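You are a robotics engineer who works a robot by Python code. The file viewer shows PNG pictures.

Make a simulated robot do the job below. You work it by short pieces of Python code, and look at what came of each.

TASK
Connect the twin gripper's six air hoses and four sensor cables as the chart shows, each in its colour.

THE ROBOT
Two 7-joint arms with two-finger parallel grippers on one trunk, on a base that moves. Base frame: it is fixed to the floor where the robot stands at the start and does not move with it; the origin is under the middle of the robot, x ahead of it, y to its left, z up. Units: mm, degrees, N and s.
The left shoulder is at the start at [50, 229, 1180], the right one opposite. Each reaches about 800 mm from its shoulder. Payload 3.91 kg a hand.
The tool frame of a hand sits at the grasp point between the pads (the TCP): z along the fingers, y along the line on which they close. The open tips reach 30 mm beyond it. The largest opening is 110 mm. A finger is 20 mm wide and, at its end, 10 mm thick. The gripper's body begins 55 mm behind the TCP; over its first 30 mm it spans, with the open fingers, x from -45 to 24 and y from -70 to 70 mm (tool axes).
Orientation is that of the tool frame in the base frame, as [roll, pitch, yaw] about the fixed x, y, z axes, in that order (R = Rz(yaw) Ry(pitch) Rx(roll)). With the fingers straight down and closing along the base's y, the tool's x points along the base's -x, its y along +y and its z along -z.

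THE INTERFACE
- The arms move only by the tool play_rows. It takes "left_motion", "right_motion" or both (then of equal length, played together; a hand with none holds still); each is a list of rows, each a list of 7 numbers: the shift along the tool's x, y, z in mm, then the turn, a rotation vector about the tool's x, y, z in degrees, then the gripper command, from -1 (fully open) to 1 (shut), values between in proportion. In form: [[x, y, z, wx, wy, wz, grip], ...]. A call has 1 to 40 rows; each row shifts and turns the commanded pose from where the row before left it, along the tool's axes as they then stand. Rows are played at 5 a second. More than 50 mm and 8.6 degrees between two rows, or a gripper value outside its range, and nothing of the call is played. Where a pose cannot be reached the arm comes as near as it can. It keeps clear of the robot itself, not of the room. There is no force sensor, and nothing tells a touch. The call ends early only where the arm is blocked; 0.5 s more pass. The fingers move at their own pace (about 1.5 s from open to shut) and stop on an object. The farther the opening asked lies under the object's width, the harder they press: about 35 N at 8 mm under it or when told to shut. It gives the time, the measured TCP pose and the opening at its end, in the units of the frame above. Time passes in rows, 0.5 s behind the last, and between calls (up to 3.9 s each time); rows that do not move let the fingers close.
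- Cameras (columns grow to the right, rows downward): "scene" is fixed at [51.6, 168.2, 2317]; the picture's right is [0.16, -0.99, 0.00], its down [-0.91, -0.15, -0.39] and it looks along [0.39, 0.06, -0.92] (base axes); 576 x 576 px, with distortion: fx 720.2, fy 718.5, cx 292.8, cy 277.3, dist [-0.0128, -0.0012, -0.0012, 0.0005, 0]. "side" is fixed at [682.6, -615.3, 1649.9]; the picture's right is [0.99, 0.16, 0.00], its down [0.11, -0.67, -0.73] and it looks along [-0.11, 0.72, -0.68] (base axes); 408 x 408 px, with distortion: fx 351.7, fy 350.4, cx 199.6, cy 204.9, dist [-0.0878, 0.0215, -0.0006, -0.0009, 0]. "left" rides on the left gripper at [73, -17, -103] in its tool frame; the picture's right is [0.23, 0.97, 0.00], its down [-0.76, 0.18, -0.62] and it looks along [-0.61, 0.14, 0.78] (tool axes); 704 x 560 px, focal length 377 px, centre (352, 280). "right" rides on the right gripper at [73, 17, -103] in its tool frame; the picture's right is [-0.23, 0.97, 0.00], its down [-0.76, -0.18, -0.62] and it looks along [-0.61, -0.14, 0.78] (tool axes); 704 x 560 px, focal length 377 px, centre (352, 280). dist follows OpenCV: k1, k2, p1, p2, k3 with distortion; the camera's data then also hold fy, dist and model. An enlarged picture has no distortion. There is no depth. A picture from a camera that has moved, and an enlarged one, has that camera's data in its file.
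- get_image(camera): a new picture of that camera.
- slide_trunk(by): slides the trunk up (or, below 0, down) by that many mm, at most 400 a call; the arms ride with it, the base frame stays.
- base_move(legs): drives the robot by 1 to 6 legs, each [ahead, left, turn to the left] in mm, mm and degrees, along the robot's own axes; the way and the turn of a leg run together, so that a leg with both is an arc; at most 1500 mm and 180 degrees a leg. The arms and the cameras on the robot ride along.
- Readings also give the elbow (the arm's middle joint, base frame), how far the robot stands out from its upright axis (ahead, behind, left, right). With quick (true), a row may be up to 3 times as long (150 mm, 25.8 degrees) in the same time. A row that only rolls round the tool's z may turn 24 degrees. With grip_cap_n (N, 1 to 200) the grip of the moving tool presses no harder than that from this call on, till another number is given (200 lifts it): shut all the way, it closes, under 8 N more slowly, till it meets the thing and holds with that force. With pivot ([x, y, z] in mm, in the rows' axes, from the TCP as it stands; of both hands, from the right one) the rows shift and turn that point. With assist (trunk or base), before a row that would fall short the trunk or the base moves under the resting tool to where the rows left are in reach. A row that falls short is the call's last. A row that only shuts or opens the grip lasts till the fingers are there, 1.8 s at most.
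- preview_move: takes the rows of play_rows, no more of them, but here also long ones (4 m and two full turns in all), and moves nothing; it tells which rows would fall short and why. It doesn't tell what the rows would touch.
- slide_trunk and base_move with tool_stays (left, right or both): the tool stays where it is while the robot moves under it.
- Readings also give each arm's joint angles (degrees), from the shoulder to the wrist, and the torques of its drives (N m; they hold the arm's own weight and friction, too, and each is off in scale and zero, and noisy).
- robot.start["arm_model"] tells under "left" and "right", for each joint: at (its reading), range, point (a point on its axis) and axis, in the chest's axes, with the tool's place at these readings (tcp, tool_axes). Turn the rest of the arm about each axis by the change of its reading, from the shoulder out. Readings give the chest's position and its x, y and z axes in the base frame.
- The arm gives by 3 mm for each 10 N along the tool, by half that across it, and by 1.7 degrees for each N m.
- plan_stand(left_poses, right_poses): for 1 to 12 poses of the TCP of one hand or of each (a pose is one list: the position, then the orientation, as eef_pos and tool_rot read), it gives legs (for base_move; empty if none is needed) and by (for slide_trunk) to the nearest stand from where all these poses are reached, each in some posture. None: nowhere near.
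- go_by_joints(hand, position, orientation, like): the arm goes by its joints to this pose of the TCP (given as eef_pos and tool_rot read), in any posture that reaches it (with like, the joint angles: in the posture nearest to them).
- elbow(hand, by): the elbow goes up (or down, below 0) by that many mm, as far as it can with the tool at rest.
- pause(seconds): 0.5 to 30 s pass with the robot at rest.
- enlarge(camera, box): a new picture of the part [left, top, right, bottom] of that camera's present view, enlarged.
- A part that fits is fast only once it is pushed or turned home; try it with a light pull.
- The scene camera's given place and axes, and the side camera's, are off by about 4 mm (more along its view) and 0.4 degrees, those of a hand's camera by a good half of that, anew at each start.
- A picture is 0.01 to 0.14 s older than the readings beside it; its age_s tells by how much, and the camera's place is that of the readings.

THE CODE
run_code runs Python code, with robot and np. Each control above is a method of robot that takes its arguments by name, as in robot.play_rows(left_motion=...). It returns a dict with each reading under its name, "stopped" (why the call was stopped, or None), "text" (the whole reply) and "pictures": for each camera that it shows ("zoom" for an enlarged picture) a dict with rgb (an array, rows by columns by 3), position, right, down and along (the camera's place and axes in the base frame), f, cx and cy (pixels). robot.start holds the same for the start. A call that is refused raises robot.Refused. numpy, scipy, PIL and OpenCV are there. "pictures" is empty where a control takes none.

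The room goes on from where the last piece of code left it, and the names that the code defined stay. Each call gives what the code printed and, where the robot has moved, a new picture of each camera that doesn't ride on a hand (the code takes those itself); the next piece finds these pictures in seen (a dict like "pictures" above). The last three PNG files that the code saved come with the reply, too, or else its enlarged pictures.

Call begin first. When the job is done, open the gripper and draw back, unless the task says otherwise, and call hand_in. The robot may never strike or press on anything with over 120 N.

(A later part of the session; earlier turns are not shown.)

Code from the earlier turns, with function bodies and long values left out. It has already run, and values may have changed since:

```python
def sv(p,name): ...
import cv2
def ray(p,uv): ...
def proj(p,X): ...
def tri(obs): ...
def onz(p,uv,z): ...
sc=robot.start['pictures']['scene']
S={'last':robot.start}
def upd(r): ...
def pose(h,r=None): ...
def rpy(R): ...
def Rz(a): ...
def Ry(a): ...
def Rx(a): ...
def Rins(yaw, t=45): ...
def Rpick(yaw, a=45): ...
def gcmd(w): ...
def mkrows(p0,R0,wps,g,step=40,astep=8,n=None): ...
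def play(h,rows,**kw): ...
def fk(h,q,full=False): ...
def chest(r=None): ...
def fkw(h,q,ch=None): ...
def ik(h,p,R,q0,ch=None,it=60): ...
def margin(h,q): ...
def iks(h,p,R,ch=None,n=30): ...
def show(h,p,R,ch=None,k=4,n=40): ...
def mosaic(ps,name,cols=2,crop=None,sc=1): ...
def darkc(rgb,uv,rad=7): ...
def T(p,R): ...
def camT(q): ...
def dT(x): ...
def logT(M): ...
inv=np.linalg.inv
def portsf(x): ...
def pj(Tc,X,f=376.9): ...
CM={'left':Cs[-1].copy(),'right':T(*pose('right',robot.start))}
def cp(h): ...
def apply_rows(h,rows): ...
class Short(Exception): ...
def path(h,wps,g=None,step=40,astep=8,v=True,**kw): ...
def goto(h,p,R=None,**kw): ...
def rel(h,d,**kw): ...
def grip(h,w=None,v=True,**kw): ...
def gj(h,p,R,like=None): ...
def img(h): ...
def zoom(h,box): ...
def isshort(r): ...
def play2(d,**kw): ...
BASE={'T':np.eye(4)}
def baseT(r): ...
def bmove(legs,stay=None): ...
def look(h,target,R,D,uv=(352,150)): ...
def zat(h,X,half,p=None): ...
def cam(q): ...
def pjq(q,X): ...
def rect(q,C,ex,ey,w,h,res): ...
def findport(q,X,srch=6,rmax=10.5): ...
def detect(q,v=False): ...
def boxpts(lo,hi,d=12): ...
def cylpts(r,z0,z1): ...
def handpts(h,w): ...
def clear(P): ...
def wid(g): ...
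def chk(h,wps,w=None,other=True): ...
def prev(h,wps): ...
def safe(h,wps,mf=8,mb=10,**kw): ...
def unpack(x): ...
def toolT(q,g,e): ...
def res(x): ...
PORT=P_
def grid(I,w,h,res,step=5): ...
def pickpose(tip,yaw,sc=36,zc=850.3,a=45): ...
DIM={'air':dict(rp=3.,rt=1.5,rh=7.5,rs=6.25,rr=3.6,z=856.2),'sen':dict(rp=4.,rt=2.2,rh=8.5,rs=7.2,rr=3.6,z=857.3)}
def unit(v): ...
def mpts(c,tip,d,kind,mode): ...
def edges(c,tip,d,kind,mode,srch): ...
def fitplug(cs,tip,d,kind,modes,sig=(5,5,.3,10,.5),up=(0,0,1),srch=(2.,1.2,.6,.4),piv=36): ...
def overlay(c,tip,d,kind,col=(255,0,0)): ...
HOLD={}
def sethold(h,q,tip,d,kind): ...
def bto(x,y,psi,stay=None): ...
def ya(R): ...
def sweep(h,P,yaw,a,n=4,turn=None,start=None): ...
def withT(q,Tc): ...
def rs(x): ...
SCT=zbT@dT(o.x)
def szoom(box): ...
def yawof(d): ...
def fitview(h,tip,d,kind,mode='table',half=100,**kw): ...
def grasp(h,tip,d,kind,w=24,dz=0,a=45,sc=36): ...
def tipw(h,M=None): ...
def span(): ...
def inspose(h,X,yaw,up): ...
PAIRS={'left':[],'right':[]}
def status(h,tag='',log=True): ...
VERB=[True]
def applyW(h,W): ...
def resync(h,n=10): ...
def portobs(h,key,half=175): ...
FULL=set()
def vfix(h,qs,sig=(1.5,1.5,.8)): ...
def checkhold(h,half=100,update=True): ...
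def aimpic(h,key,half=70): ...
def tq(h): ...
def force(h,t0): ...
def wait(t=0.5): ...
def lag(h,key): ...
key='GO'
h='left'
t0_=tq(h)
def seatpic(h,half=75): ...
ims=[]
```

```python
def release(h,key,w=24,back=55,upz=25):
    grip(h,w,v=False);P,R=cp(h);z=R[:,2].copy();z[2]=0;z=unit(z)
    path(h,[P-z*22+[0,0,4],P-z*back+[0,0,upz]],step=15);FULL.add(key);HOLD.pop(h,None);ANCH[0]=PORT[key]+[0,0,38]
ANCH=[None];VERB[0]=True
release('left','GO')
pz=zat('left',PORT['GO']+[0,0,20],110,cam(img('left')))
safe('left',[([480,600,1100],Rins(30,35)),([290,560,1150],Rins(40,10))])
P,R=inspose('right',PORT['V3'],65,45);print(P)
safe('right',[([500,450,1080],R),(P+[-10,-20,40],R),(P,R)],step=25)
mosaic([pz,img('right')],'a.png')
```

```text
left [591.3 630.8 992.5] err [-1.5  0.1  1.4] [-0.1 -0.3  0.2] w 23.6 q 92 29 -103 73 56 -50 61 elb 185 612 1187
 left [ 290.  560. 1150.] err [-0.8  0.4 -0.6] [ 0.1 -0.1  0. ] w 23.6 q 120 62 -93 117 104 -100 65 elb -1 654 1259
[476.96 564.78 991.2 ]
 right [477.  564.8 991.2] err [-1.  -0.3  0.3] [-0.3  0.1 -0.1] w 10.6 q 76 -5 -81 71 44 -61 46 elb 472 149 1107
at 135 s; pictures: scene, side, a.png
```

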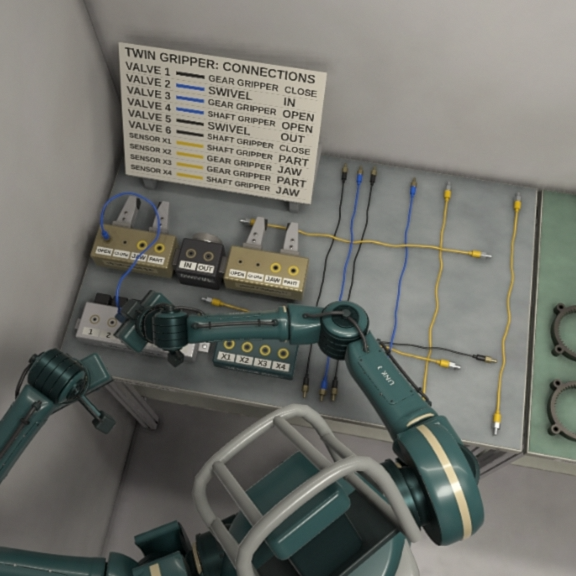

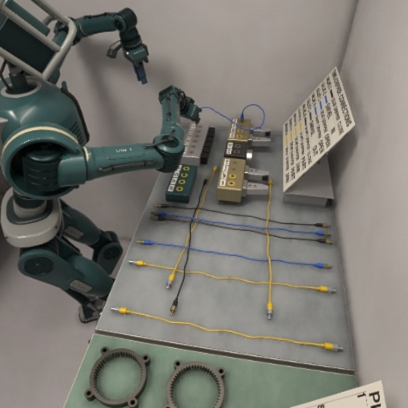

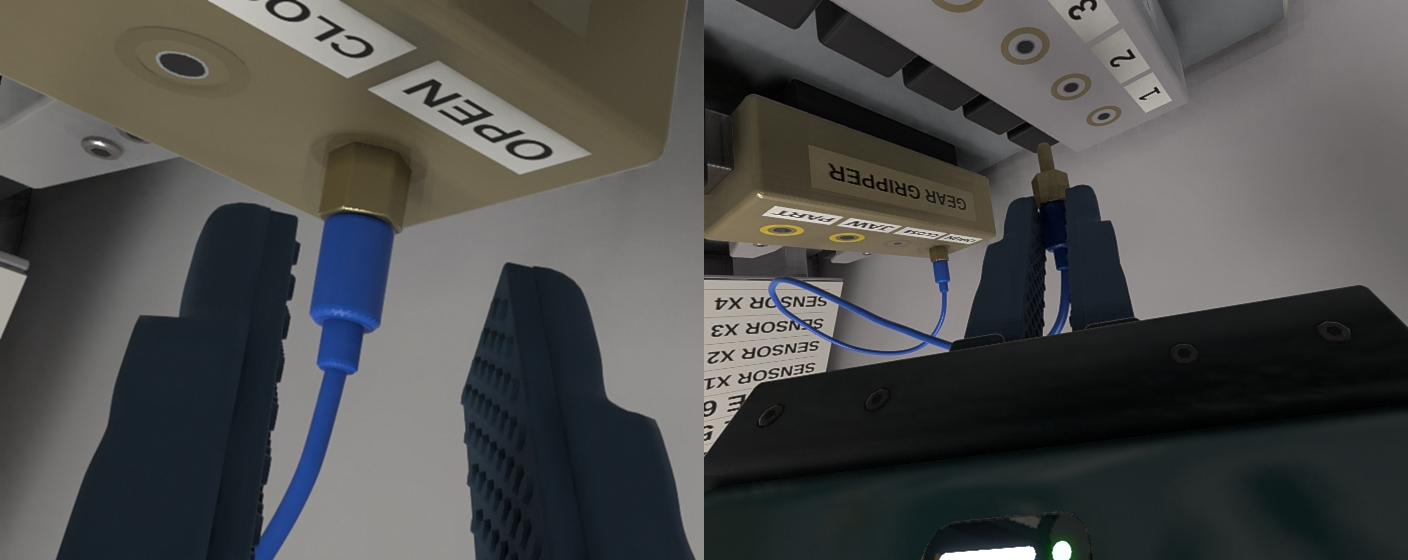

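```python
def align(h,key,yaw):
    VERB[0]=False
    checkhold(h)
    goto(h,*inspose(h,PORT[key],yaw,28),step=10);wait();q1=portobs(h,key)
    goto(h,*inspose(h,PORT[key],yaw,12),step=6);wait();q2=portobs(h,key)
    x=vfix(h,[q1,q2],sig=(2,2,1.2))
    goto(h,*inspose(h,PORT[key],yaw,6),step=4);wait(1);q3=portobs(h,key)
    vfix(h,[q3],sig=(.5,.5,1.))
    VERB[0]=True
    return q2,aimpic(h,key)
def push(h,key,yaw,fmax=24):
    VERB[0]=False
    goto(h,*inspose(h,PORT[key],yaw,3),step=3);wait();t0=tq(h);e0=pose(h)[0]-cp(h)[0];log=[];ims=[]
    ok=False
    for up in(-3,-8,-13,-17,-20,-23,-26,-29,-32,-35):
        goto(h,*inspose(h,PORT[key],yaw,up),step=2)
        F=force(h,t0);e=pose(h)[0]-cp(h)[0];dep=-up-e[2];log.append((up,round(dep,1),*np.round(F,0)))
        if up==-8: ims.append(seatpic(h))
        if dep<3 and F[2]>7 or (F[2]>fmax): break
        if dep>12.8 and F[2]>17: break
    print(' | '.join('%g d%g F%g,%g,%g'%l for l in log));ims.append(seatpic(h))
    if dep<12.5:
        goto(h,*inspose(h,PORT[key],yaw,-max(dep,0)),step=3);VERB[0]=True;print('NOT HOME');return False,ims
    for up in(-14,-8):
        goto(h,*inspose(h,PORT[key],yaw,up),step=3)
        F=force(h,t0);e=pose(h)[0]-cp(h)[0];d2=-up-e[2];print('  pull',up,'depth',round(d2,1),'F',np.round(F,1))
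    ims.append(seatpic(h))
    goto(h,*inspose(h,PORT[key],yaw,-14),step=3);VERB[0]=True
    return d2>dep-2.2,ims
q2,I=align('right','V3',65)
mosaic([q2,I],'a.png',sc=.7)
```

```text
hold check free [ 0.94  0.21 -2.13 -0.11  1.18] 0.013 tied [ 0.17 -0.01 -0.   -0.02  0.01] 0.03
vfix [['V1', 'V2', 'V3', 'V4'], ['V1', 'V2', 'V3', 'V4']] [ 0.5   0.92 -0.91] sd [0.12 0.18 0.14] cost 5.4
vfix [['V1', 'V2', 'V3', 'V4']] [ 0.19  0.19 -0.1 ] sd [0.13 0.2  0.14] cost 1.7
at 140 s; pictures: scene, side, a.png
```

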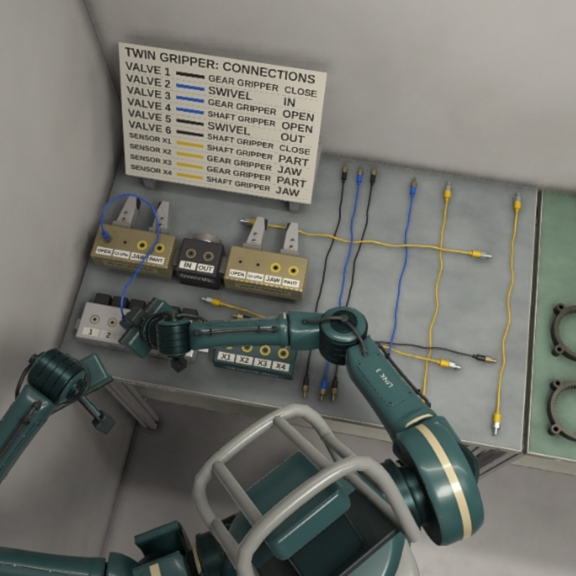

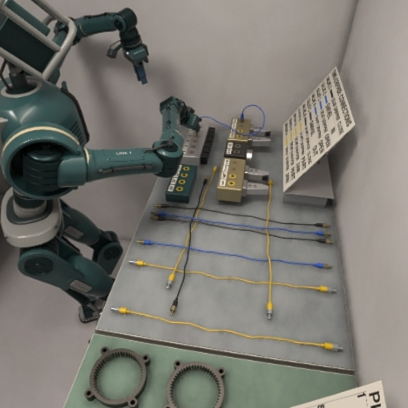

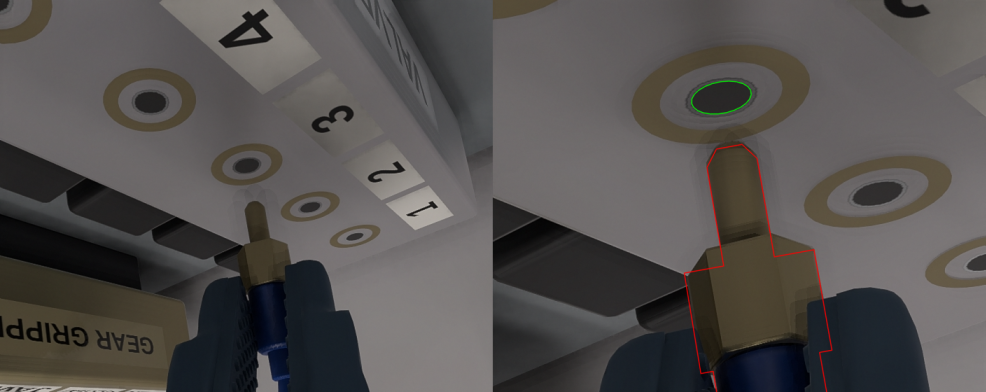

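```python
ok,ims=push('right','V3',65)
if ok:
    release('right','V3');ims.append(zat('right',PORT['V3']+[0,0,20],110,cam(img('right')))['rgb'])
    safe('right',[([470,420,1080],Rins(60,40)),([560,0,1100],Rins(50,30))])
mosaic(ims,'a.png',sc=.6)
sv(szoom([70,170,250,350]),'b.png');sv(zoom('side',[170,80,290,200]),'c.png')
```

```text
-3 d1.3 F0,0,-0 | -8 d5.6 F0,-1,5 | -13 d7 F1,-2,7 | -17 d9.5 F1,-1,11 | -20 d12.7 F1,-1,11 | -23 d14.7 F1,-4,14 | -26 d14.9 F2,-3,18
  pull -14 depth 14.1 F [2.4 2.1 0.8]
  pull -8 depth 13.8 F [ 1.9  4.2 -8.5]
 right [453.9 514.9 957.4] err [-0.6 -0.6  1.5] [-0.2 -0.  -0.1] w 23.5 q 72 4 -84 87 36 -64 55 elb 492 107 1083
 right [ 560.    0. 1100.] err [-1.   0.2  0. ] [ 0.  -0.1 -0.1] w 23.5 q 74 103 -56 134 98 -71 14 elb 349 -328 1206
at 154 s; pictures: scene, side, a.png, b.png, c.png
```

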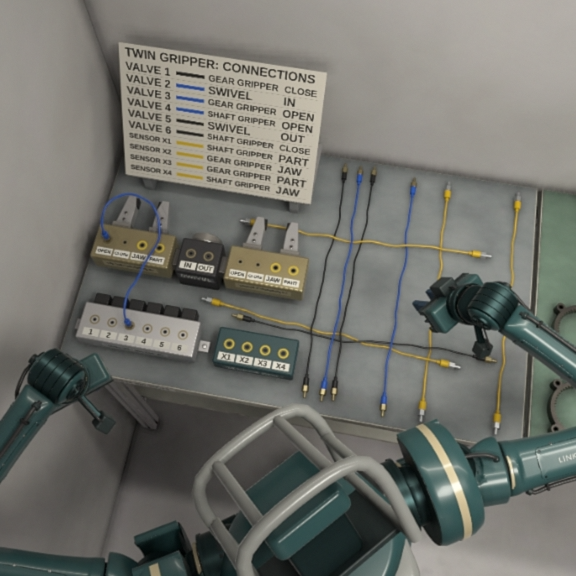

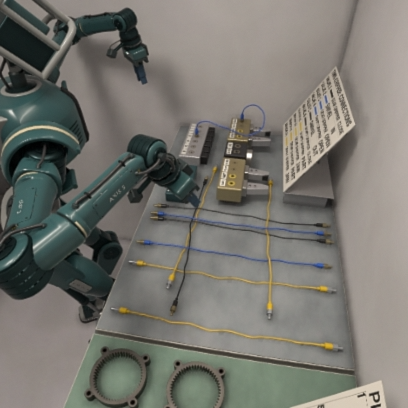

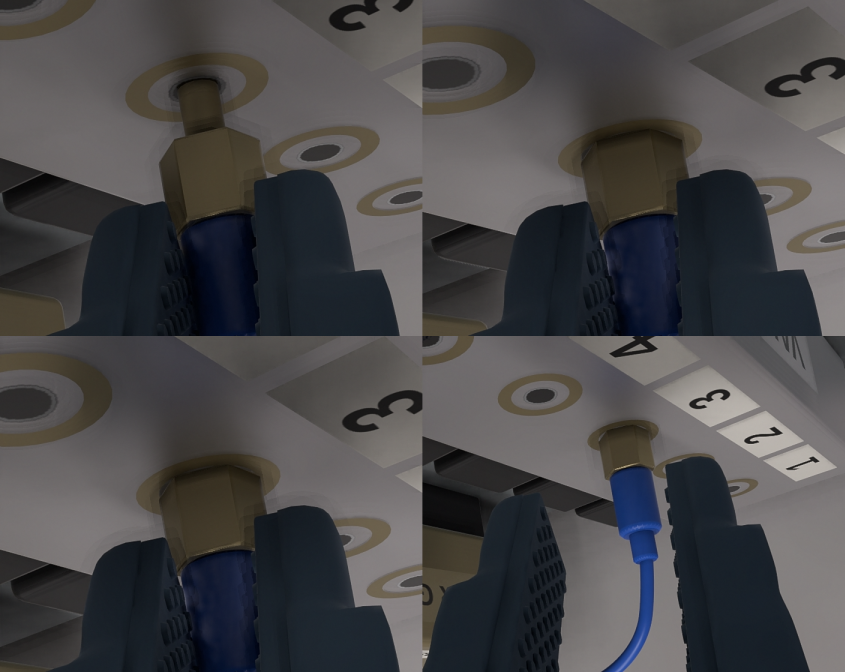

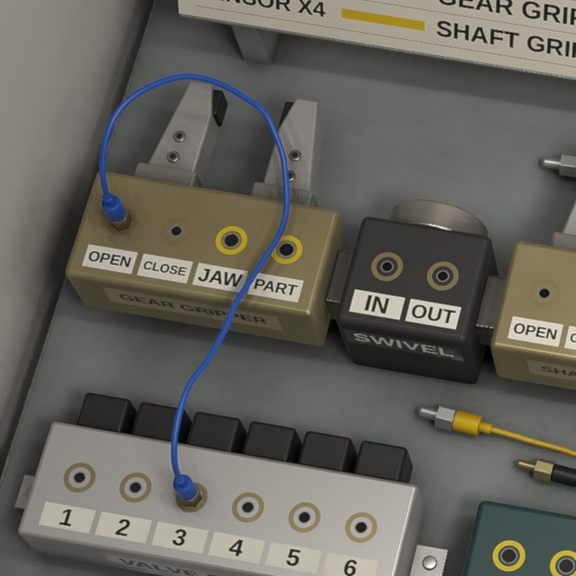

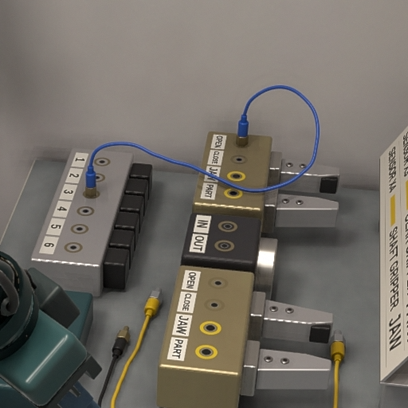

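```python
scT=withT(sc,SCT)
def edgescore(c,tip,d,kind):
    I=c.setdefault('_f',cv2.GaussianBlur(c['rgb'].astype(np.float32),(0,0),1.0));M=mpts(c,tip,d,kind,'table')
    X=np.array([m[0] for m in M]);N=np.array([m[1] for m in M])
    def at(P):
        U=(pjq(c,P)-.5).astype(np.float32);return cv2.remap(I,U[None,:,0],U[None,:,1],cv2.INTER_LINEAR)[0]
    a,b=at(X+N*.6),at(X-N*.6);return np.minimum(np.linalg.norm(a-b,axis=1),45).mean()
def sfind(uv_tip,uv_rear,kind,src=None):
    "plug from rough pixels of its tip and rear in the scene picture"
    src=src or scT;z_=DIM[kind]['z'];a=onz(src,uv_tip,z_);b=onz(src,uv_rear,z_);d=unit(a-b)
    u=proj(scT,a-d*26)[0];q=szoom([u[0]-48,u[1]-48,u[0]+48,u[1]+48]);n=np.cross([0,0,1.],d);best=(-1,)
    for al in np.arange(-6,6.1,1.5):
        for ac in np.arange(-5,5.1,1):
            for yw in(-10,-5,0,5,10):
                dd=Rz(yw)@d;t=a-d*26+d*al+n*ac+dd*26;s_=edgescore(q,t,dd,kind)
                if s_>best[0]:best=(s_,t,dd)
    f=fitplug([q],best[1],best[2],kind,['table'],sig=(5,5,.05,10,.1),srch=(1.5,1,.8))
    t=f[0].copy();t[2]=z_;d=unit([*f[1][:2],0]);print('plug',np.round(t,1),round(yawof(d),1),'score',round(best[0]),'res',round(f[3],2))
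    return t,d,overlay(q,t,d,kind)[168:408,168:408]
tn,dn,I1=sfind((496,435),(498,409),'sen');tf,df,I2=sfind((518,192),(517,212),'sen')
mosaic([I1,I2],'a.png')
def bmove(legs,stay=None):
    kw={} if stay is None else {'tool_stays':stay}
    r=upd(robot.base_move(legs=legs,**kw));Tn=baseT(r)
    for h in CM:
        PAIRS[h]=[]
        if stay in(h,'both'): continue
        CM[h]=Tn@inv(BASE['T'])@CM[h]
    BASE['T']=Tn
    print('base',r['robot x, y, heading'],'z',r['chest position'][2],'out',r['stands out'],[(k,r[k]) for k in r if k not in robot.start and 'allow' not in k])
    for h in CM: status(h)
    return r
r=bto(50,-170,0)
```

```text
plug [ 391.3 -189.   857.3] 177.0 score 36 res 0.06
plug [ 960.8 -213.   857.3] -2.2 score 33 res 0.1
base [50.1, -173.7, 0.2] z 1179.8 out [432.0, 295.0, 557.0, 600.0] []
 left [ 445.    92.7 1150. ] err [ 0.6  1.4 -0.5] [ 0.1 -0.1 -0. ] w 23.6 q 121 62 -96 117 104 -99 65 elb 238 320 1260
 right [ 397.  -527.1 1100. ] err [-0.6 -1.  -0.4] [-0.1  0.1 -0.2] w 23.5 q 74 103 -56 134 98 -71 14 elb 48 -707 1203
at 157 s; pictures: scene, side, a.png
```

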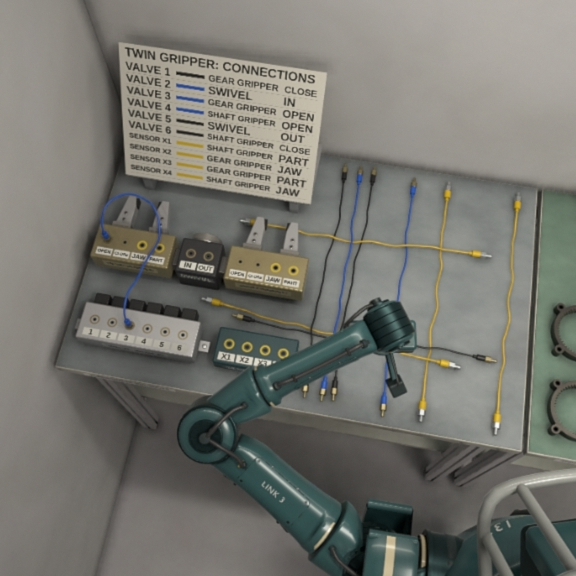

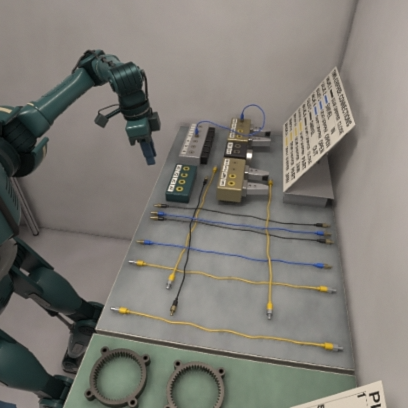

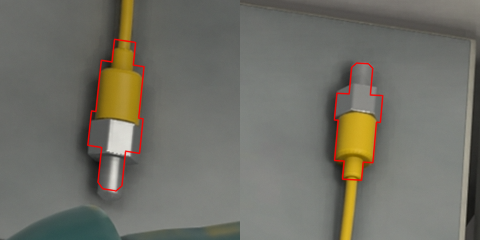

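```python
def coarse(c,tip,d,kind,ra=5,rc=3.5,ry=(-6,-3,0,3,6)):
    n=np.cross([0,0,1.],d);best=(-1,)
    for al in np.arange(-ra,ra+.1,1.):
        for ac in np.arange(-rc,rc+.1,.7):
            for yw in ry:
                dd=Rz(yw)@d;t=tip-d*26+d*al+n*ac+dd*26;s_=edgescore(c,t,dd,kind)
                if s_>best[0]:best=(s_,t,dd)
    return best[1],best[2]
def hover(h,tip,d,kind,via=(),turn=None,w=40,a=45,hz=30,pre=(0,0,130)):
    P,R=pickpose(tip,yawof(d),a=a);via=list(via)
    st=via[-1] if via else None
    safe(h,via+sweep(h,P+pre,yawof(d),a,turn=turn,start=st),g=gcmd(w))
    safe(h,[(P+[0,0,70],R)]);safe(h,[(P+[0,0,hz],R)],mf=3,mb=5);resync(h);goto(h,P+[0,0,hz],R,v=False);wait()
    q=zat(h,tip-d*24,110,cam(img(h)));c=cam(q);t,dd=coarse(c,tip,d,kind)
    f=fitplug([c],t,dd,kind,['table'],sig=(5,5,.05,10,.1),srch=(1.2,.6,.4))
    t=f[0].copy();t[2]=DIM[kind]['z'];dd=unit([*f[1][:2],0])
    print('hover fit',np.round(t,1),round(yawof(dd),1),'moved',np.round(t-tip,1),'res',round(f[3],3),'free z',fitplug([c],t,dd,kind,['table'],sig=(5,5,5,10,.1),srch=(.6,.4))[2][2].round(2))
    return t,dd,overlay(c,t,dd,kind)
t,d,I=hover('left',tn,dn,'sen')
I2=grasp('left',t,d,'sen',w=26)
mosaic([I,I2],'a.png',sc=.6)
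```

```text
left [ 441.4 -191.5 1008.6] err [ 1.3  1.1 -1.1] [-0.  -0.  -0.3] w 39.7 q 90 2 -98 62 132 -107 60 elb 412 50 1181
 left [ 441.4 -191.5  948.6] err [ 0.3  0.9 -2.2] [ 0.   0.  -0.3] w 39.7 q 86 1 -103 59 130 -103 55 elb 409 42 1149
 left [ 441.4 -191.5  908.6] err [ 0.1 -1.4 -0.7] [-0.1  0.2 -0.4] w 39.7 q 81 -1 -104 55 127 -101 52 elb 402 32 1128
resync left 4 [ 0.23  0.81 -0.96  0.    0.   -0.23]
hover fit [ 388.7 -189.9  857.3] 177.2 moved [-2.6 -1.   0. ] res 0.059 free z -0.84
 left [ 438.8 -192.4  894.6] err [-0.   1.   0.6] [-0.  -0.   0.1] w 25.7 q 80 -1 -105 55 126 -100 52 elb 402 32 1121
fit [ 388.2 -190.5  857.3] yaw 177.4 x [ 0.5   0.45  0.    0.19 -0.07] res 0.109 47
 free fit [-1.14  0.44  4.13  0.19  0.01]
 left [ 438.3 -192.7  878.6] err [-0.5  0.4  0.9] [ 0.  -0.   0.4] w 25.7 q 78 -2 -105 53 124 -99 51 elb 402 28 1109
fit [ 388.6 -190.4  857.2] yaw 177.6 x [-0.43 -0.21  0.    0.13 -0.07] res 0.089 48
 free fit [-0.2   0.12  1.27 -0.16 -0.06]
left width 12.7
fit [ 388.5 -190.4  857.2] yaw 177.3 x [ 0.16  0.18 -0.01 -0.24 -0.08] res 0.101 25
 free fit [-4.19  1.37 11.81 -0.89 -9.73]
hold left [20.11  0.1  50.41] [0.7  0.   0.71]
at 165 s; pictures: scene, side, a.png
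```

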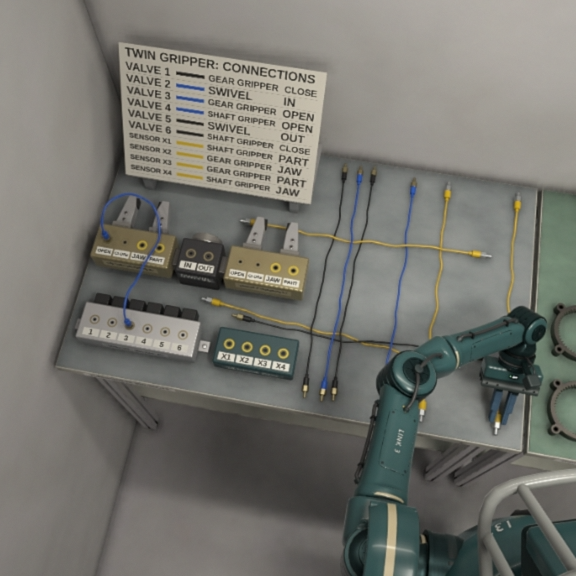

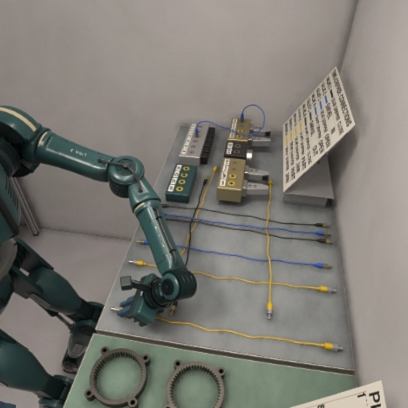

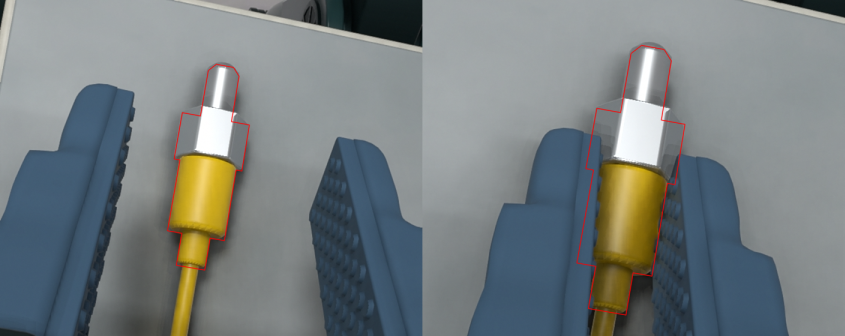

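```python
P,R=cp('left')
safe('left',[(P+[0,0,40],R),([410,-170,1020],Rpick(180,30)),([370,-110,1080],Rins(0,0))],mf=0,step=25)
r=bto(80,-190,30,'left')
safe('left',[([370,-70,1000],Rins(0,-20))],step=25)
sv(szoom([420,170,576,326]),'a.png')
```

```text
left [ 370. -110. 1080.] err [-1.1 -0.   0.5] [ 0.1 -0.2  0.4] w 12.7 q 116 29 -97 122 112 -83 91 elb 355 188 1299
base [79.9, -188.4, 29.7] z 1180.2 out [403.0, 295.0, 295.0, 600.0] []
 left [ 370. -110. 1080.] err [-0.5  1.4  0.9] [0.2 0.  0.3] w 12.7 q 112 2 -91 106 111 -84 73 elb 264 169 1297
 right [ 557.8 -324.6 1100. ] err [ 0.9 -1.4  0.3] [-0.1 -0.1 -0.1] w 23.5 q 74 103 -57 134 98 -71 14 elb 347 -650 1205
 left [ 370.  -70. 1000.] err [0.7 0.3 0.1] [ 0.1 -0.2  0.3] w 12.7 q 99 3 -100 96 116 -90 60 elb 278 180 1229
at 174 s; pictures: scene, side, a.png
```

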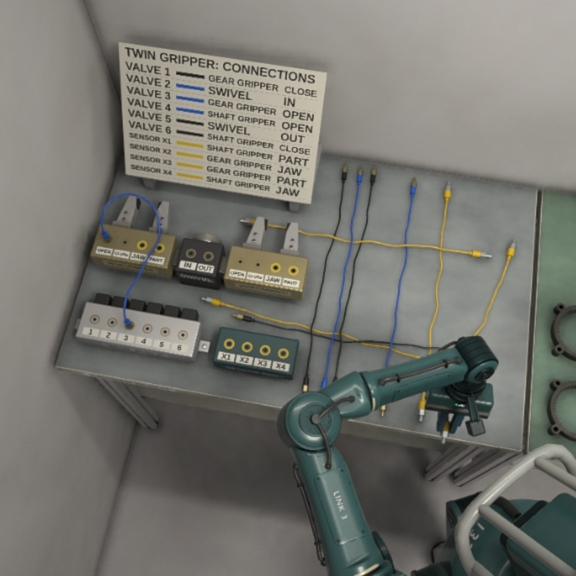

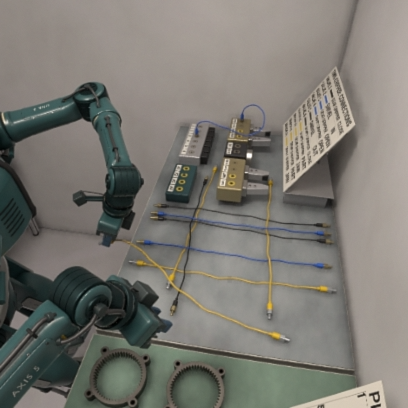

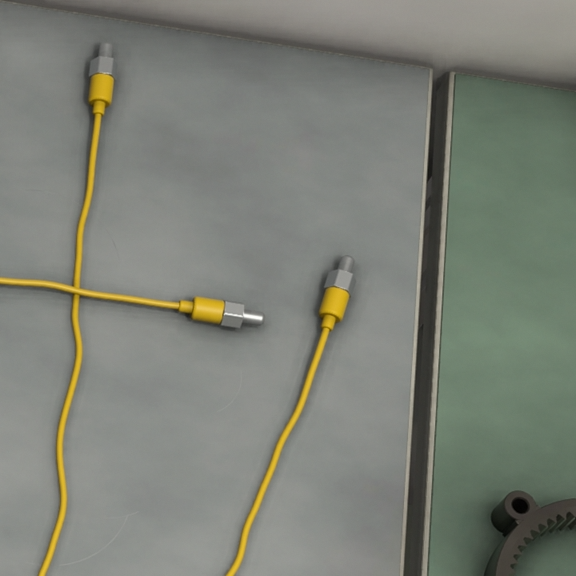

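```python
tf,df,I0=sfind((514,239),(509,259),'sen')
t,d,I=hover('right',tf,df,'sen',pre=(-20,-30,130))
I2=grasp('right',t,d,'sen',w=26)
mosaic([I,I2],'a.png',sc=.6)
```

```text
plug [ 838.1 -209.4  857.3] -12.3 score 35 res 0.06
 right [ 769.1 -228.7 1008.6] err [ 1.6 -1.1  1.2] [-0.4  0.1 -0. ] w 39.7 q 82 55 -87 96 40 -84 -93 elb 528 -475 1159
 right [ 789.1 -198.7  948.6] err [ 1.5 -2.1 -0.4] [-0.3  0.1 -0.1] w 39.7 q 76 47 -88 85 36 -78 -90 elb 534 -440 1132
 right [ 789.1 -198.7  908.6] err [ 1.3 -1.8  0.1] [-0.3  0.1 -0.1] w 39.7 q 73 46 -90 83 33 -74 -87 elb 531 -433 1117
resync right 4 [ 1.36 -1.94  0.08 -0.23  0.01 -0.06]
hover fit [ 838.6 -208.6  857.3] -12.2 moved [0.5 0.8 0. ] res 0.099 free z 5.33
 right [ 789.5 -198.1  894.6] err [-1.2 -0.8 -0.3] [ 0.  -0.2 -0.2] w 25.5 q 71 45 -90 81 31 -73 -86 elb 529 -432 1109
fit [ 840.5 -209.2  857.3] yaw -12.5 x [ 1.97  0.09  0.01 -0.32 -0.  ] res 0.1 48
 free fit [-2.63 -0.49  5.6   0.18 -0.01]
 right [ 791.5 -198.3  878.6] err [-1.   0.  -0.1] [-0.  -0.2  0.1] w 25.5 q 70 44 -90 79 30 -71 -85 elb 529 -426 1103
fit [ 840.5 -209.4  857.3] yaw -12.4 x [ 0.08 -0.27  0.02  0.15  0.02] res 0.111 48
 free fit [-1.59 -0.45  3.42 -0.16 -0.09]
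right width 12.7
fit [ 840.6 -209.2  857.4] yaw -12.5 x [ 0.07  0.26  0.   -0.17  0.01] res 0.038 26
 free fit [-4.25 -1.29 11.63  0.95 -5.42]
hold right [20.55  0.03 50.58] [0.71 0.   0.71]
at 184 s; pictures: scene, side, a.png
```

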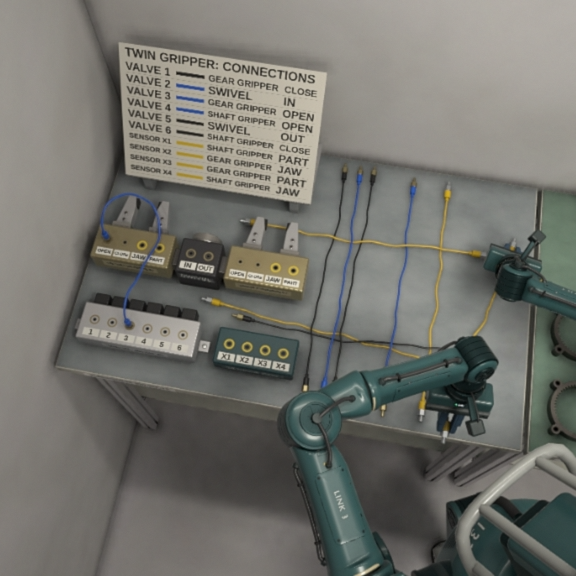

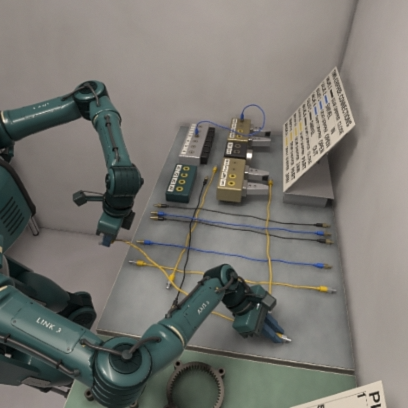

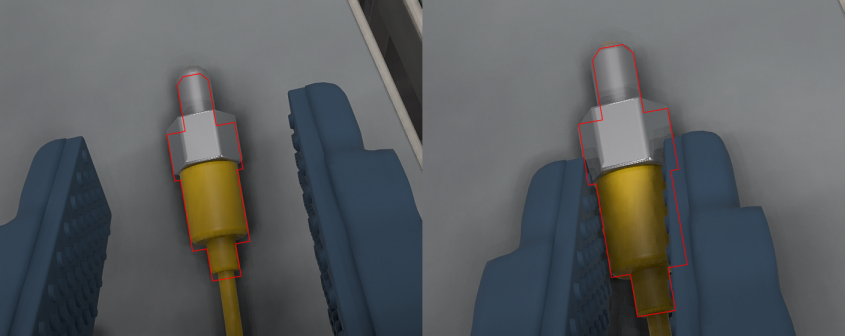

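```python
def liftR(P1,yaw=-60,a=0):
    P,R=cp('right');P0=P+[-6,2,40]
    safe('right',[(P0,R)]+sweep('right',P1,yaw,a,start=(P0,R)),mf=0,step=25);print('span',span())
liftR([690,-170,1100])
safe('left',[([370,-20,1100],Rins(0,0)),([400,60,1130],Rins(10,30))],step=25);print(span())
safe('right',sweep('right',[670,-150,1130],-110,-40),step=25);print(span())
r=bto(70,70,30)
def over(h,key,yaw,via=()):
    P,R=inspose(h,PORT[key],yaw,45)
    safe(h,list(via)+[(P+[0,0,45],R)],step=25);safe(h,[(P,R)],step=25);resync(h)
    if len(HOLD)==2: print('span',span())
over('left','X1',10)
q2,I=align('left','X1',10)
mosaic([q2,I],'a.png',sc=.7)
```

```text
right [ 690. -170. 1100.] err [ 0.5  0.3 -0.3] [ 0.  -0.1  0. ] w 12.6 q 95 44 -77 76 90 -106 -57 elb 542 -416 1204
span 330
 left [ 400.   60. 1130.] err [-1.1  0.9  1.1] [ 0.4 -0.1  0.4] w 12.7 q 117 34 -94 125 86 -78 73 elb 135 292 1304
344
 right [ 670. -150. 1130.] err [ 1.  -1.1  0.6] [0.2 0.2 0.1] w 12.7 q 83 64 -64 102 93 -70 -2 elb 503 -518 1173
321
base [70.8, 73.0, 30.0] z 1182.9 out [562.0, 295.0, 449.0, 567.0] []
 left [ 392.9  320.5 1130. ] err [-1.2  1.7  0.5] [-0.1 -0.2  0.3] w 12.7 q 117 35 -94 125 86 -77 73 elb 127 550 1304
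 right [ 662.6  110.1 1130. ] err [-1.3 -1.2  0.1] [0.2 0.3 0.2] w 12.7 q 83 64 -64 102 93 -70 -2 elb 494 -261 1174
 left [ 461.4  369.3 1030.3] err [-1.1 -0.4 -0.5] [-0.1 -0.1  0.3] w 12.7 q 101 37 -106 122 48 -62 80 elb 136 571 1228
 left [461.4 369.3 985.3] err [0.3 0.3 1.2] [-0.  -0.   0.4] w 12.7 q 95 36 -109 120 39 -61 83 elb 144 571 1203
resync left 3 [-0.62  0.4   0.41 -0.06 -0.13  0.3 ]
span 339
hold check free [-4.1   1.32 11.63 -0.49 -5.18] 0.015 tied [ 0.18 -0.22  0.01  0.22  0.02] 0.07
vfix [['X1', 'X2'], ['X1', 'X2']] [-0.59 -0.23  0.99] sd [0.42 0.08 0.28] cost 5.8
vfix [['X2']] [ 0.08 -0.22  0.44] sd [0.56 0.06 0.33] cost 0.2
at 203 s; pictures: scene, side, a.png
```

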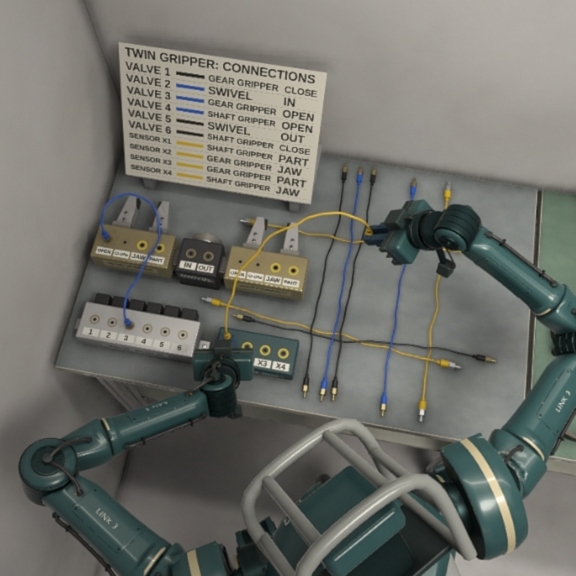

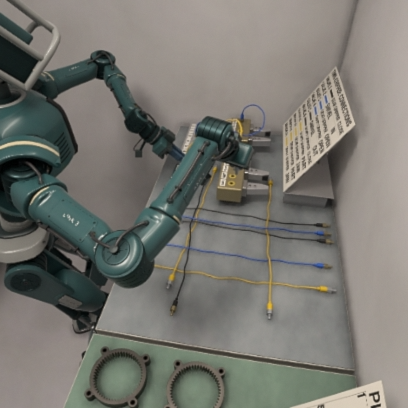

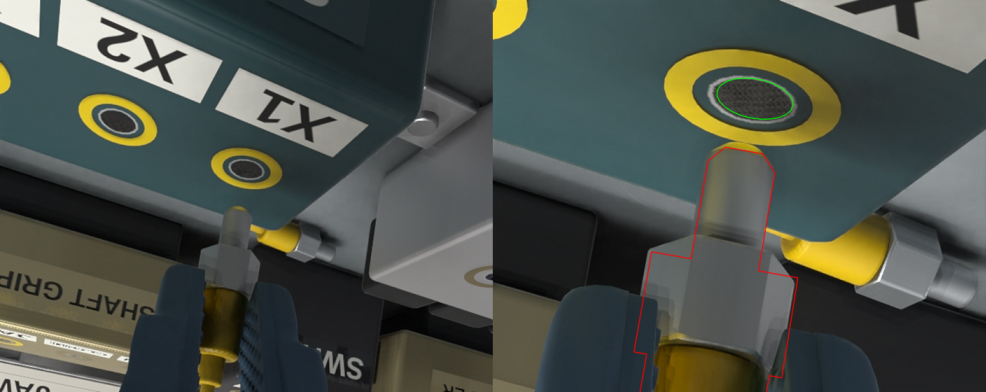

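```python
DIM['sen'].update(rp=4.25,rt=2.4)
ok,ims=push('left','X1',10)
if ok:
    release('left','X1',w=26);ims.append(zat('left',PORT['X1']+[0,0,20],110,cam(img('left')))['rgb'])
    safe('left',[([370,420,1040],Rins(15,35)),([300,480,1130],Rins(30,10))])
    over('right','SP',65)
    q2,I=align('right','SP',65);ims+=[q2,I]
mosaic(ims,'a.png',cols=3,sc=.55)
```

```text
-3 d1.8 F0,-2,1 | -8 d5.9 F-2,-1,7 | -13 d9.4 F-4,-1,10 | -17 d9.4 F-5,-1,14 | -20 d14 F-4,-1,12 | -23 d14.2 F-5,-1,18
  pull -14 depth 13.8 F [-0.2 -2.   1.4]
  pull -8 depth 14.3 F [ 1.8 -1.6 -8.6]
 left [407.3 359.4 951.5] err [-0.2 -0.4  1. ] [-0.2  0.1  0. ] w 26.5 q 92 41 -112 131 30 -66 89 elb 121 579 1173
 left [ 300.  480. 1130.] err [-0.7 -0.3 -1. ] [-0. -0.  0.] w 26.5 q 123 59 -100 118 105 -93 58 elb 3 591 1269
 right [ 641.1  246.3 1070.8] err [-1.4 -1.8 -0.8] [ 0.4 -0.1 -0. ] w 12.6 q 76 44 -67 100 68 -62 20 elb 529 -167 1129
 right [ 641.1  246.3 1025.8] err [-1.3 -1.8  0.6] [ 0.4 -0.  -0.1] w 12.6 q 72 45 -70 100 64 -56 21 elb 523 -169 1115
resync right 3 [-1.33 -1.37  0.25  0.26  0.02  0.03]
hold check free [ 1.35  0.5  -3.62 -0.29  2.18] 0.014 tied [ 0.02  0.11 -0.   -0.09  0.03] 0.075
vfix [['SO', 'SC', 'SJ', 'SP'], ['SO', 'SC', 'SJ', 'SP']] [0.29 0.73 0.39] sd [0.16 0.33 0.18] cost 2.9
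vfix [['SO', 'SC', 'SJ', 'SP']] [-0.51 -0.12 -0.21] sd [0.17 0.35 0.18] cost 1.7
at 224 s; pictures: scene, side, a.png
```

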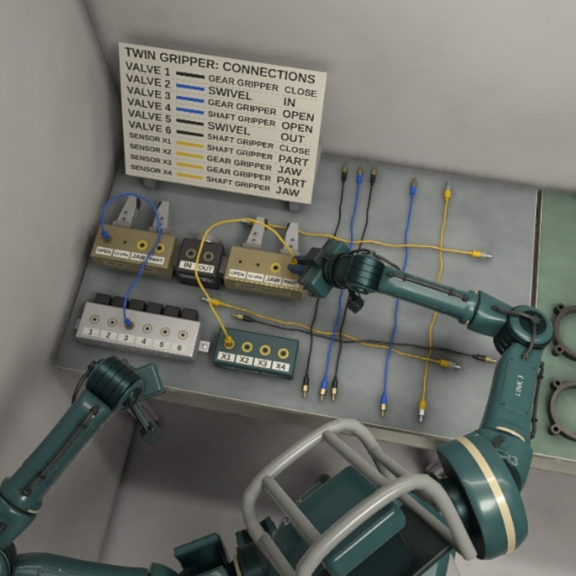

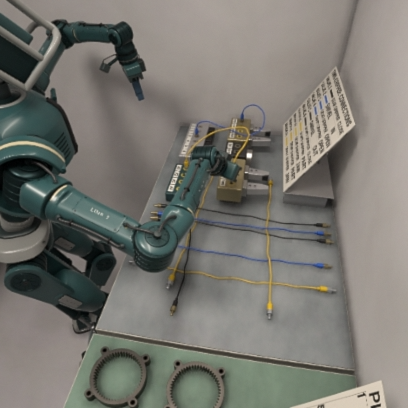

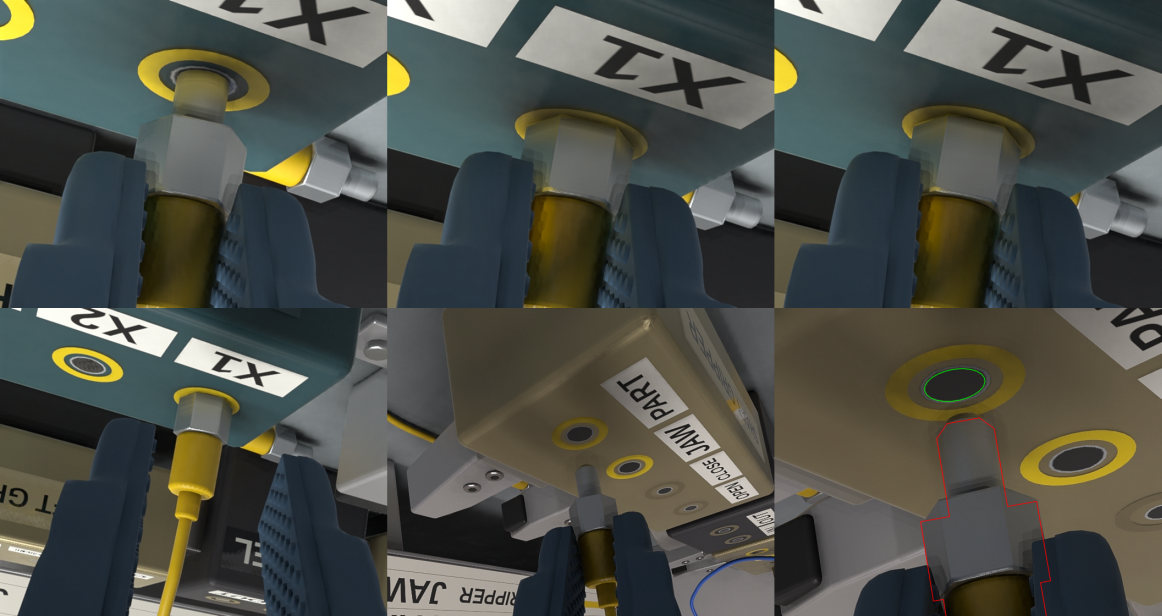

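```python
ok,ims=push('right','SP',65)
if ok:
    release('right','SP',w=26);ims.append(zat('right',PORT['SP']+[0,0,20],110,cam(img('right')))['rgb'])
    safe('right',[([590,130,1080],Rins(60,40)),([550,-60,1100],Rins(50,30))])
mosaic(ims[1:],'a.png',cols=3,sc=.5)
def overview(): 
    mosaic([szoom([70,160,340,430]),cv2.resize(zoom('side',[155,80,305,230])['rgb'],(576,576))],'b.png')
overview()
```

```text
-3 d2.7 F2,1,0 | -8 d5 F2,-0,4 | -13 d8.1 F2,-1,6 | -17 d9.4 F2,-1,10 | -20 d11.3 F0,-3,14 | -23 d14 F-0,-3,13 | -26 d14.1 F-0,-4,18
  pull -14 depth 13.8 F [1.3 1.1 1.3]
  pull -8 depth 13.1 F [ 3.1  3.2 -7.6]
 right [617.6 196.6 991.8] err [ 0.3 -1.3  0.1] [ 0.1 -0.2  0. ] w 25.9 q 66 54 -70 111 60 -52 24 elb 507 -220 1108
 right [ 550.  -60. 1100.] err [ 0.4 -0.4  1.5] [-0.1  0.4  0. ] w 25.9 q 75 101 -56 133 98 -73 15 elb 346 -390 1199
at 237 s; pictures: scene, side, a.png, b.png
```

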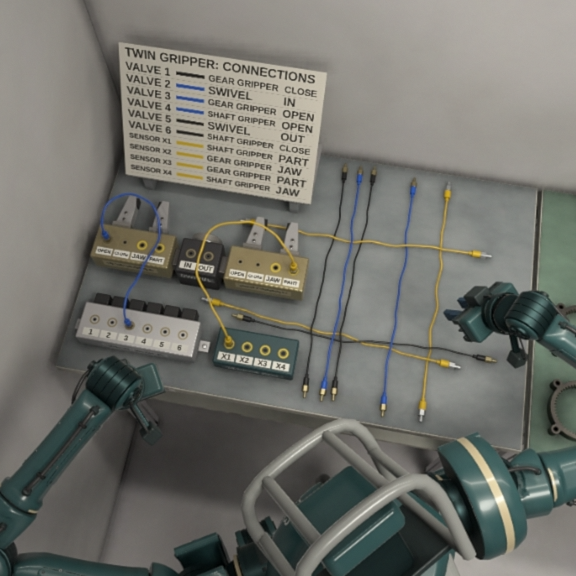

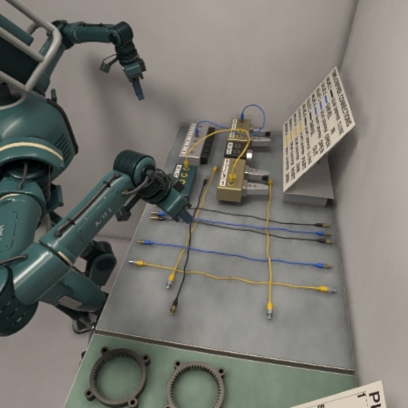

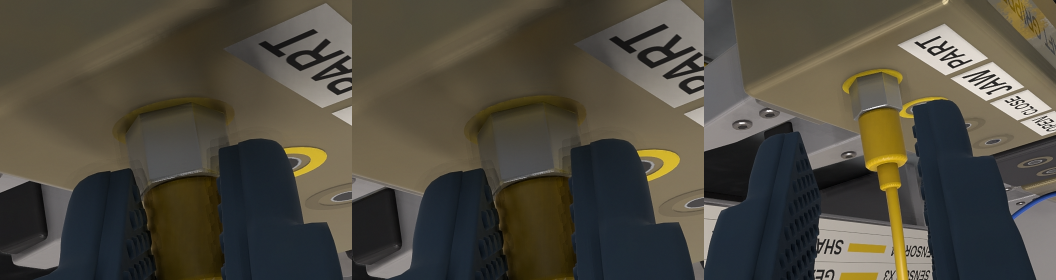

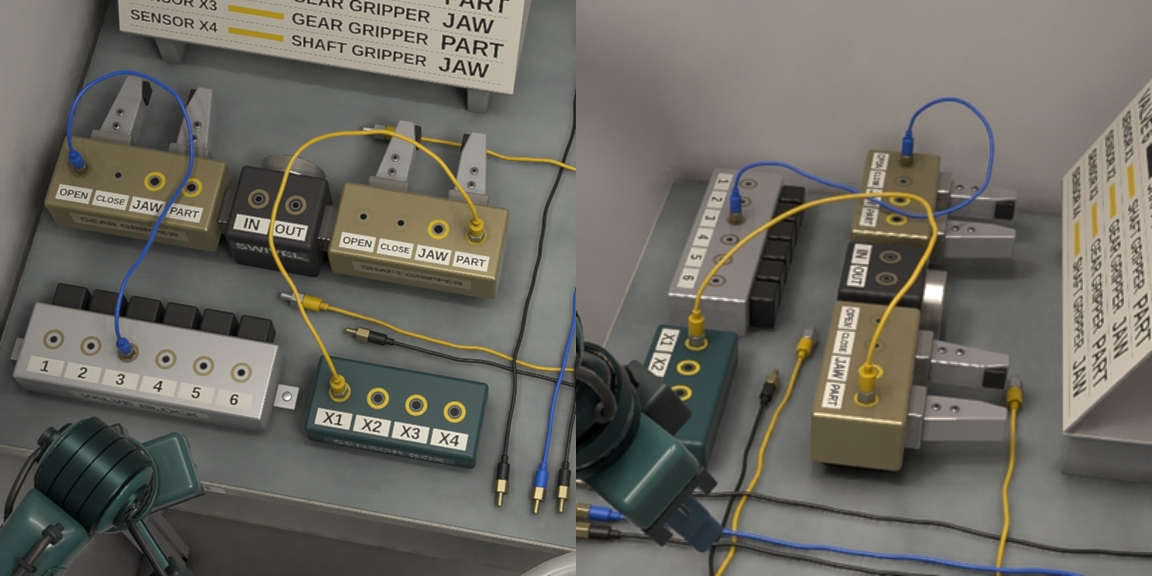

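```python
tB,dB,I1=sfind((322,402),(326,380),'air');tK2,dK2,I2=sfind((333,401),(336,379),'air');tK1,dK1,I3=sfind((304,398),(307,376),'air')
r=bto(50,100,0)
t,d,I=hover('left',tB,dB,'air',w=44,via=[(np.array([420,300,1100.]),Rins(0,0))])
c=cam(img('left'))
mosaic([I,c],'a.png',sc=.7)
```

```text
plug [401.7 170.1 856.2] 174.7 score 38 res 0.16
plug [406.8 146.8 856.2] 176.8 score 33 res 0.15
plug [403.1 206.1 856.2] 177.7 score 35 res 0.18
base [49.5, 99.8, -0.0] z 1175.6 out [437.0, 295.0, 550.0, 602.0] []
 left [ 451.5  338.2 1130. ] err [ 0.8  2.2 -2.3] [-0.  0. -0.] w 26.5 q 123 59 -101 118 104 -92 58 elb 250 583 1269
 right [ 399.2 -254.5 1100. ] err [1.8 1.6 1.4] [0.2 0.3 0. ] w 25.9 q 75 101 -56 133 98 -73 15 elb 58 -438 1196
 left [ 451.6  165.5 1008.6] err [-0.1  0.8 -1.2] [-0.2 -0.1 -0.1] w 43.5 q 96 15 -106 72 134 -107 52 elb 405 387 1203
 left [451.6 165.5 948.6] err [ 0.1  0.1 -0.8] [-0.2 -0.1 -0.1] w 43.5 q 89 13 -107 69 130 -103 49 elb 405 380 1169
 left [451.6 165.5 908.6] err [ 0.6  0.5 -1.3] [-0.3 -0.1  0. ] w 43.5 q 85 12 -110 66 127 -100 45 elb 406 369 1146
resync left 4 [ 0.33  0.58 -1.18 -0.17 -0.05 -0.06]
hover fit [400.5 166.  856.2] 178.4 moved [-1.2 -4.1  0. ] res 0.043 free z -2.52
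at 245 s; pictures: scene, side, a.png
```

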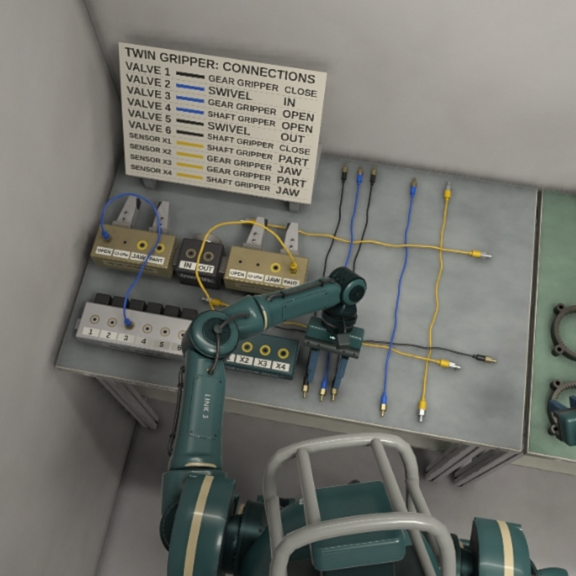

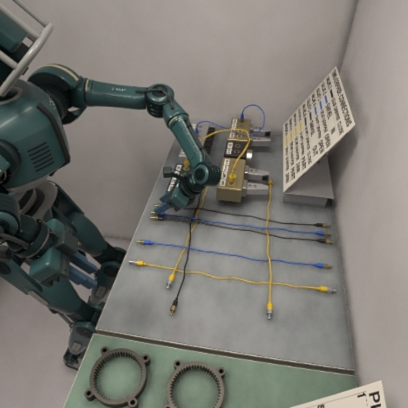

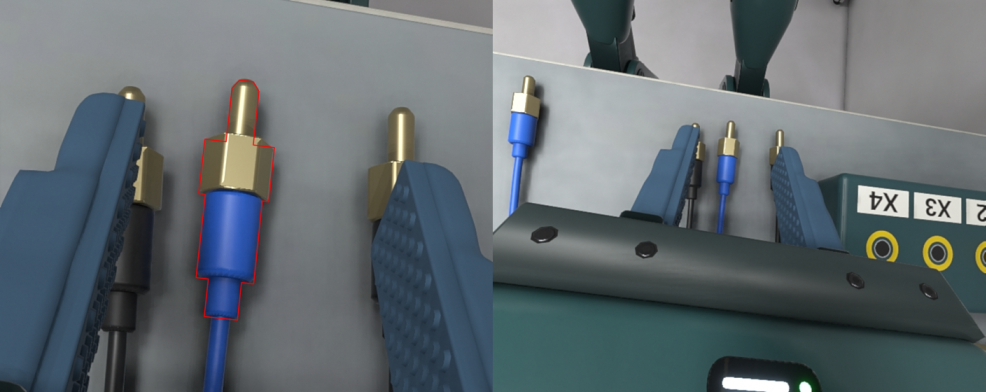

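```python
grip('left',80)
q=zat('left',[425,172,856],130,cam(img('left')));c=cam(q);R_={}
for n_,(t_,d_) in dict(B1=(t,d),K2=(tK2,dK2),K1=(tK1,dK1)).items():
    a,b=coarse(c,t_,d_,'air',rc=5);f=fitplug([c],a,b,'air',['table'],sig=(5,5,.05,10,.1),srch=(1.2,.6,.4));R_[n_]=f
    print(n_,f[0],round(yawof(f[1]),1),f[3]);c2=dict(c);c['rgb']=overlay(c,*f[:2],'air')
sv(c,'a.png')
```

```text
left width 79.7
B1 [401.19 166.21 856.13] 178.4 0.05068708469386157
K2 [406.12 142.16 856.13] -178.1 0.09895951559526413
K1 [402.95 201.28 856.14] -177.4 0.06968148630822378
at 246 s; pictures: scene, side, a.png
```

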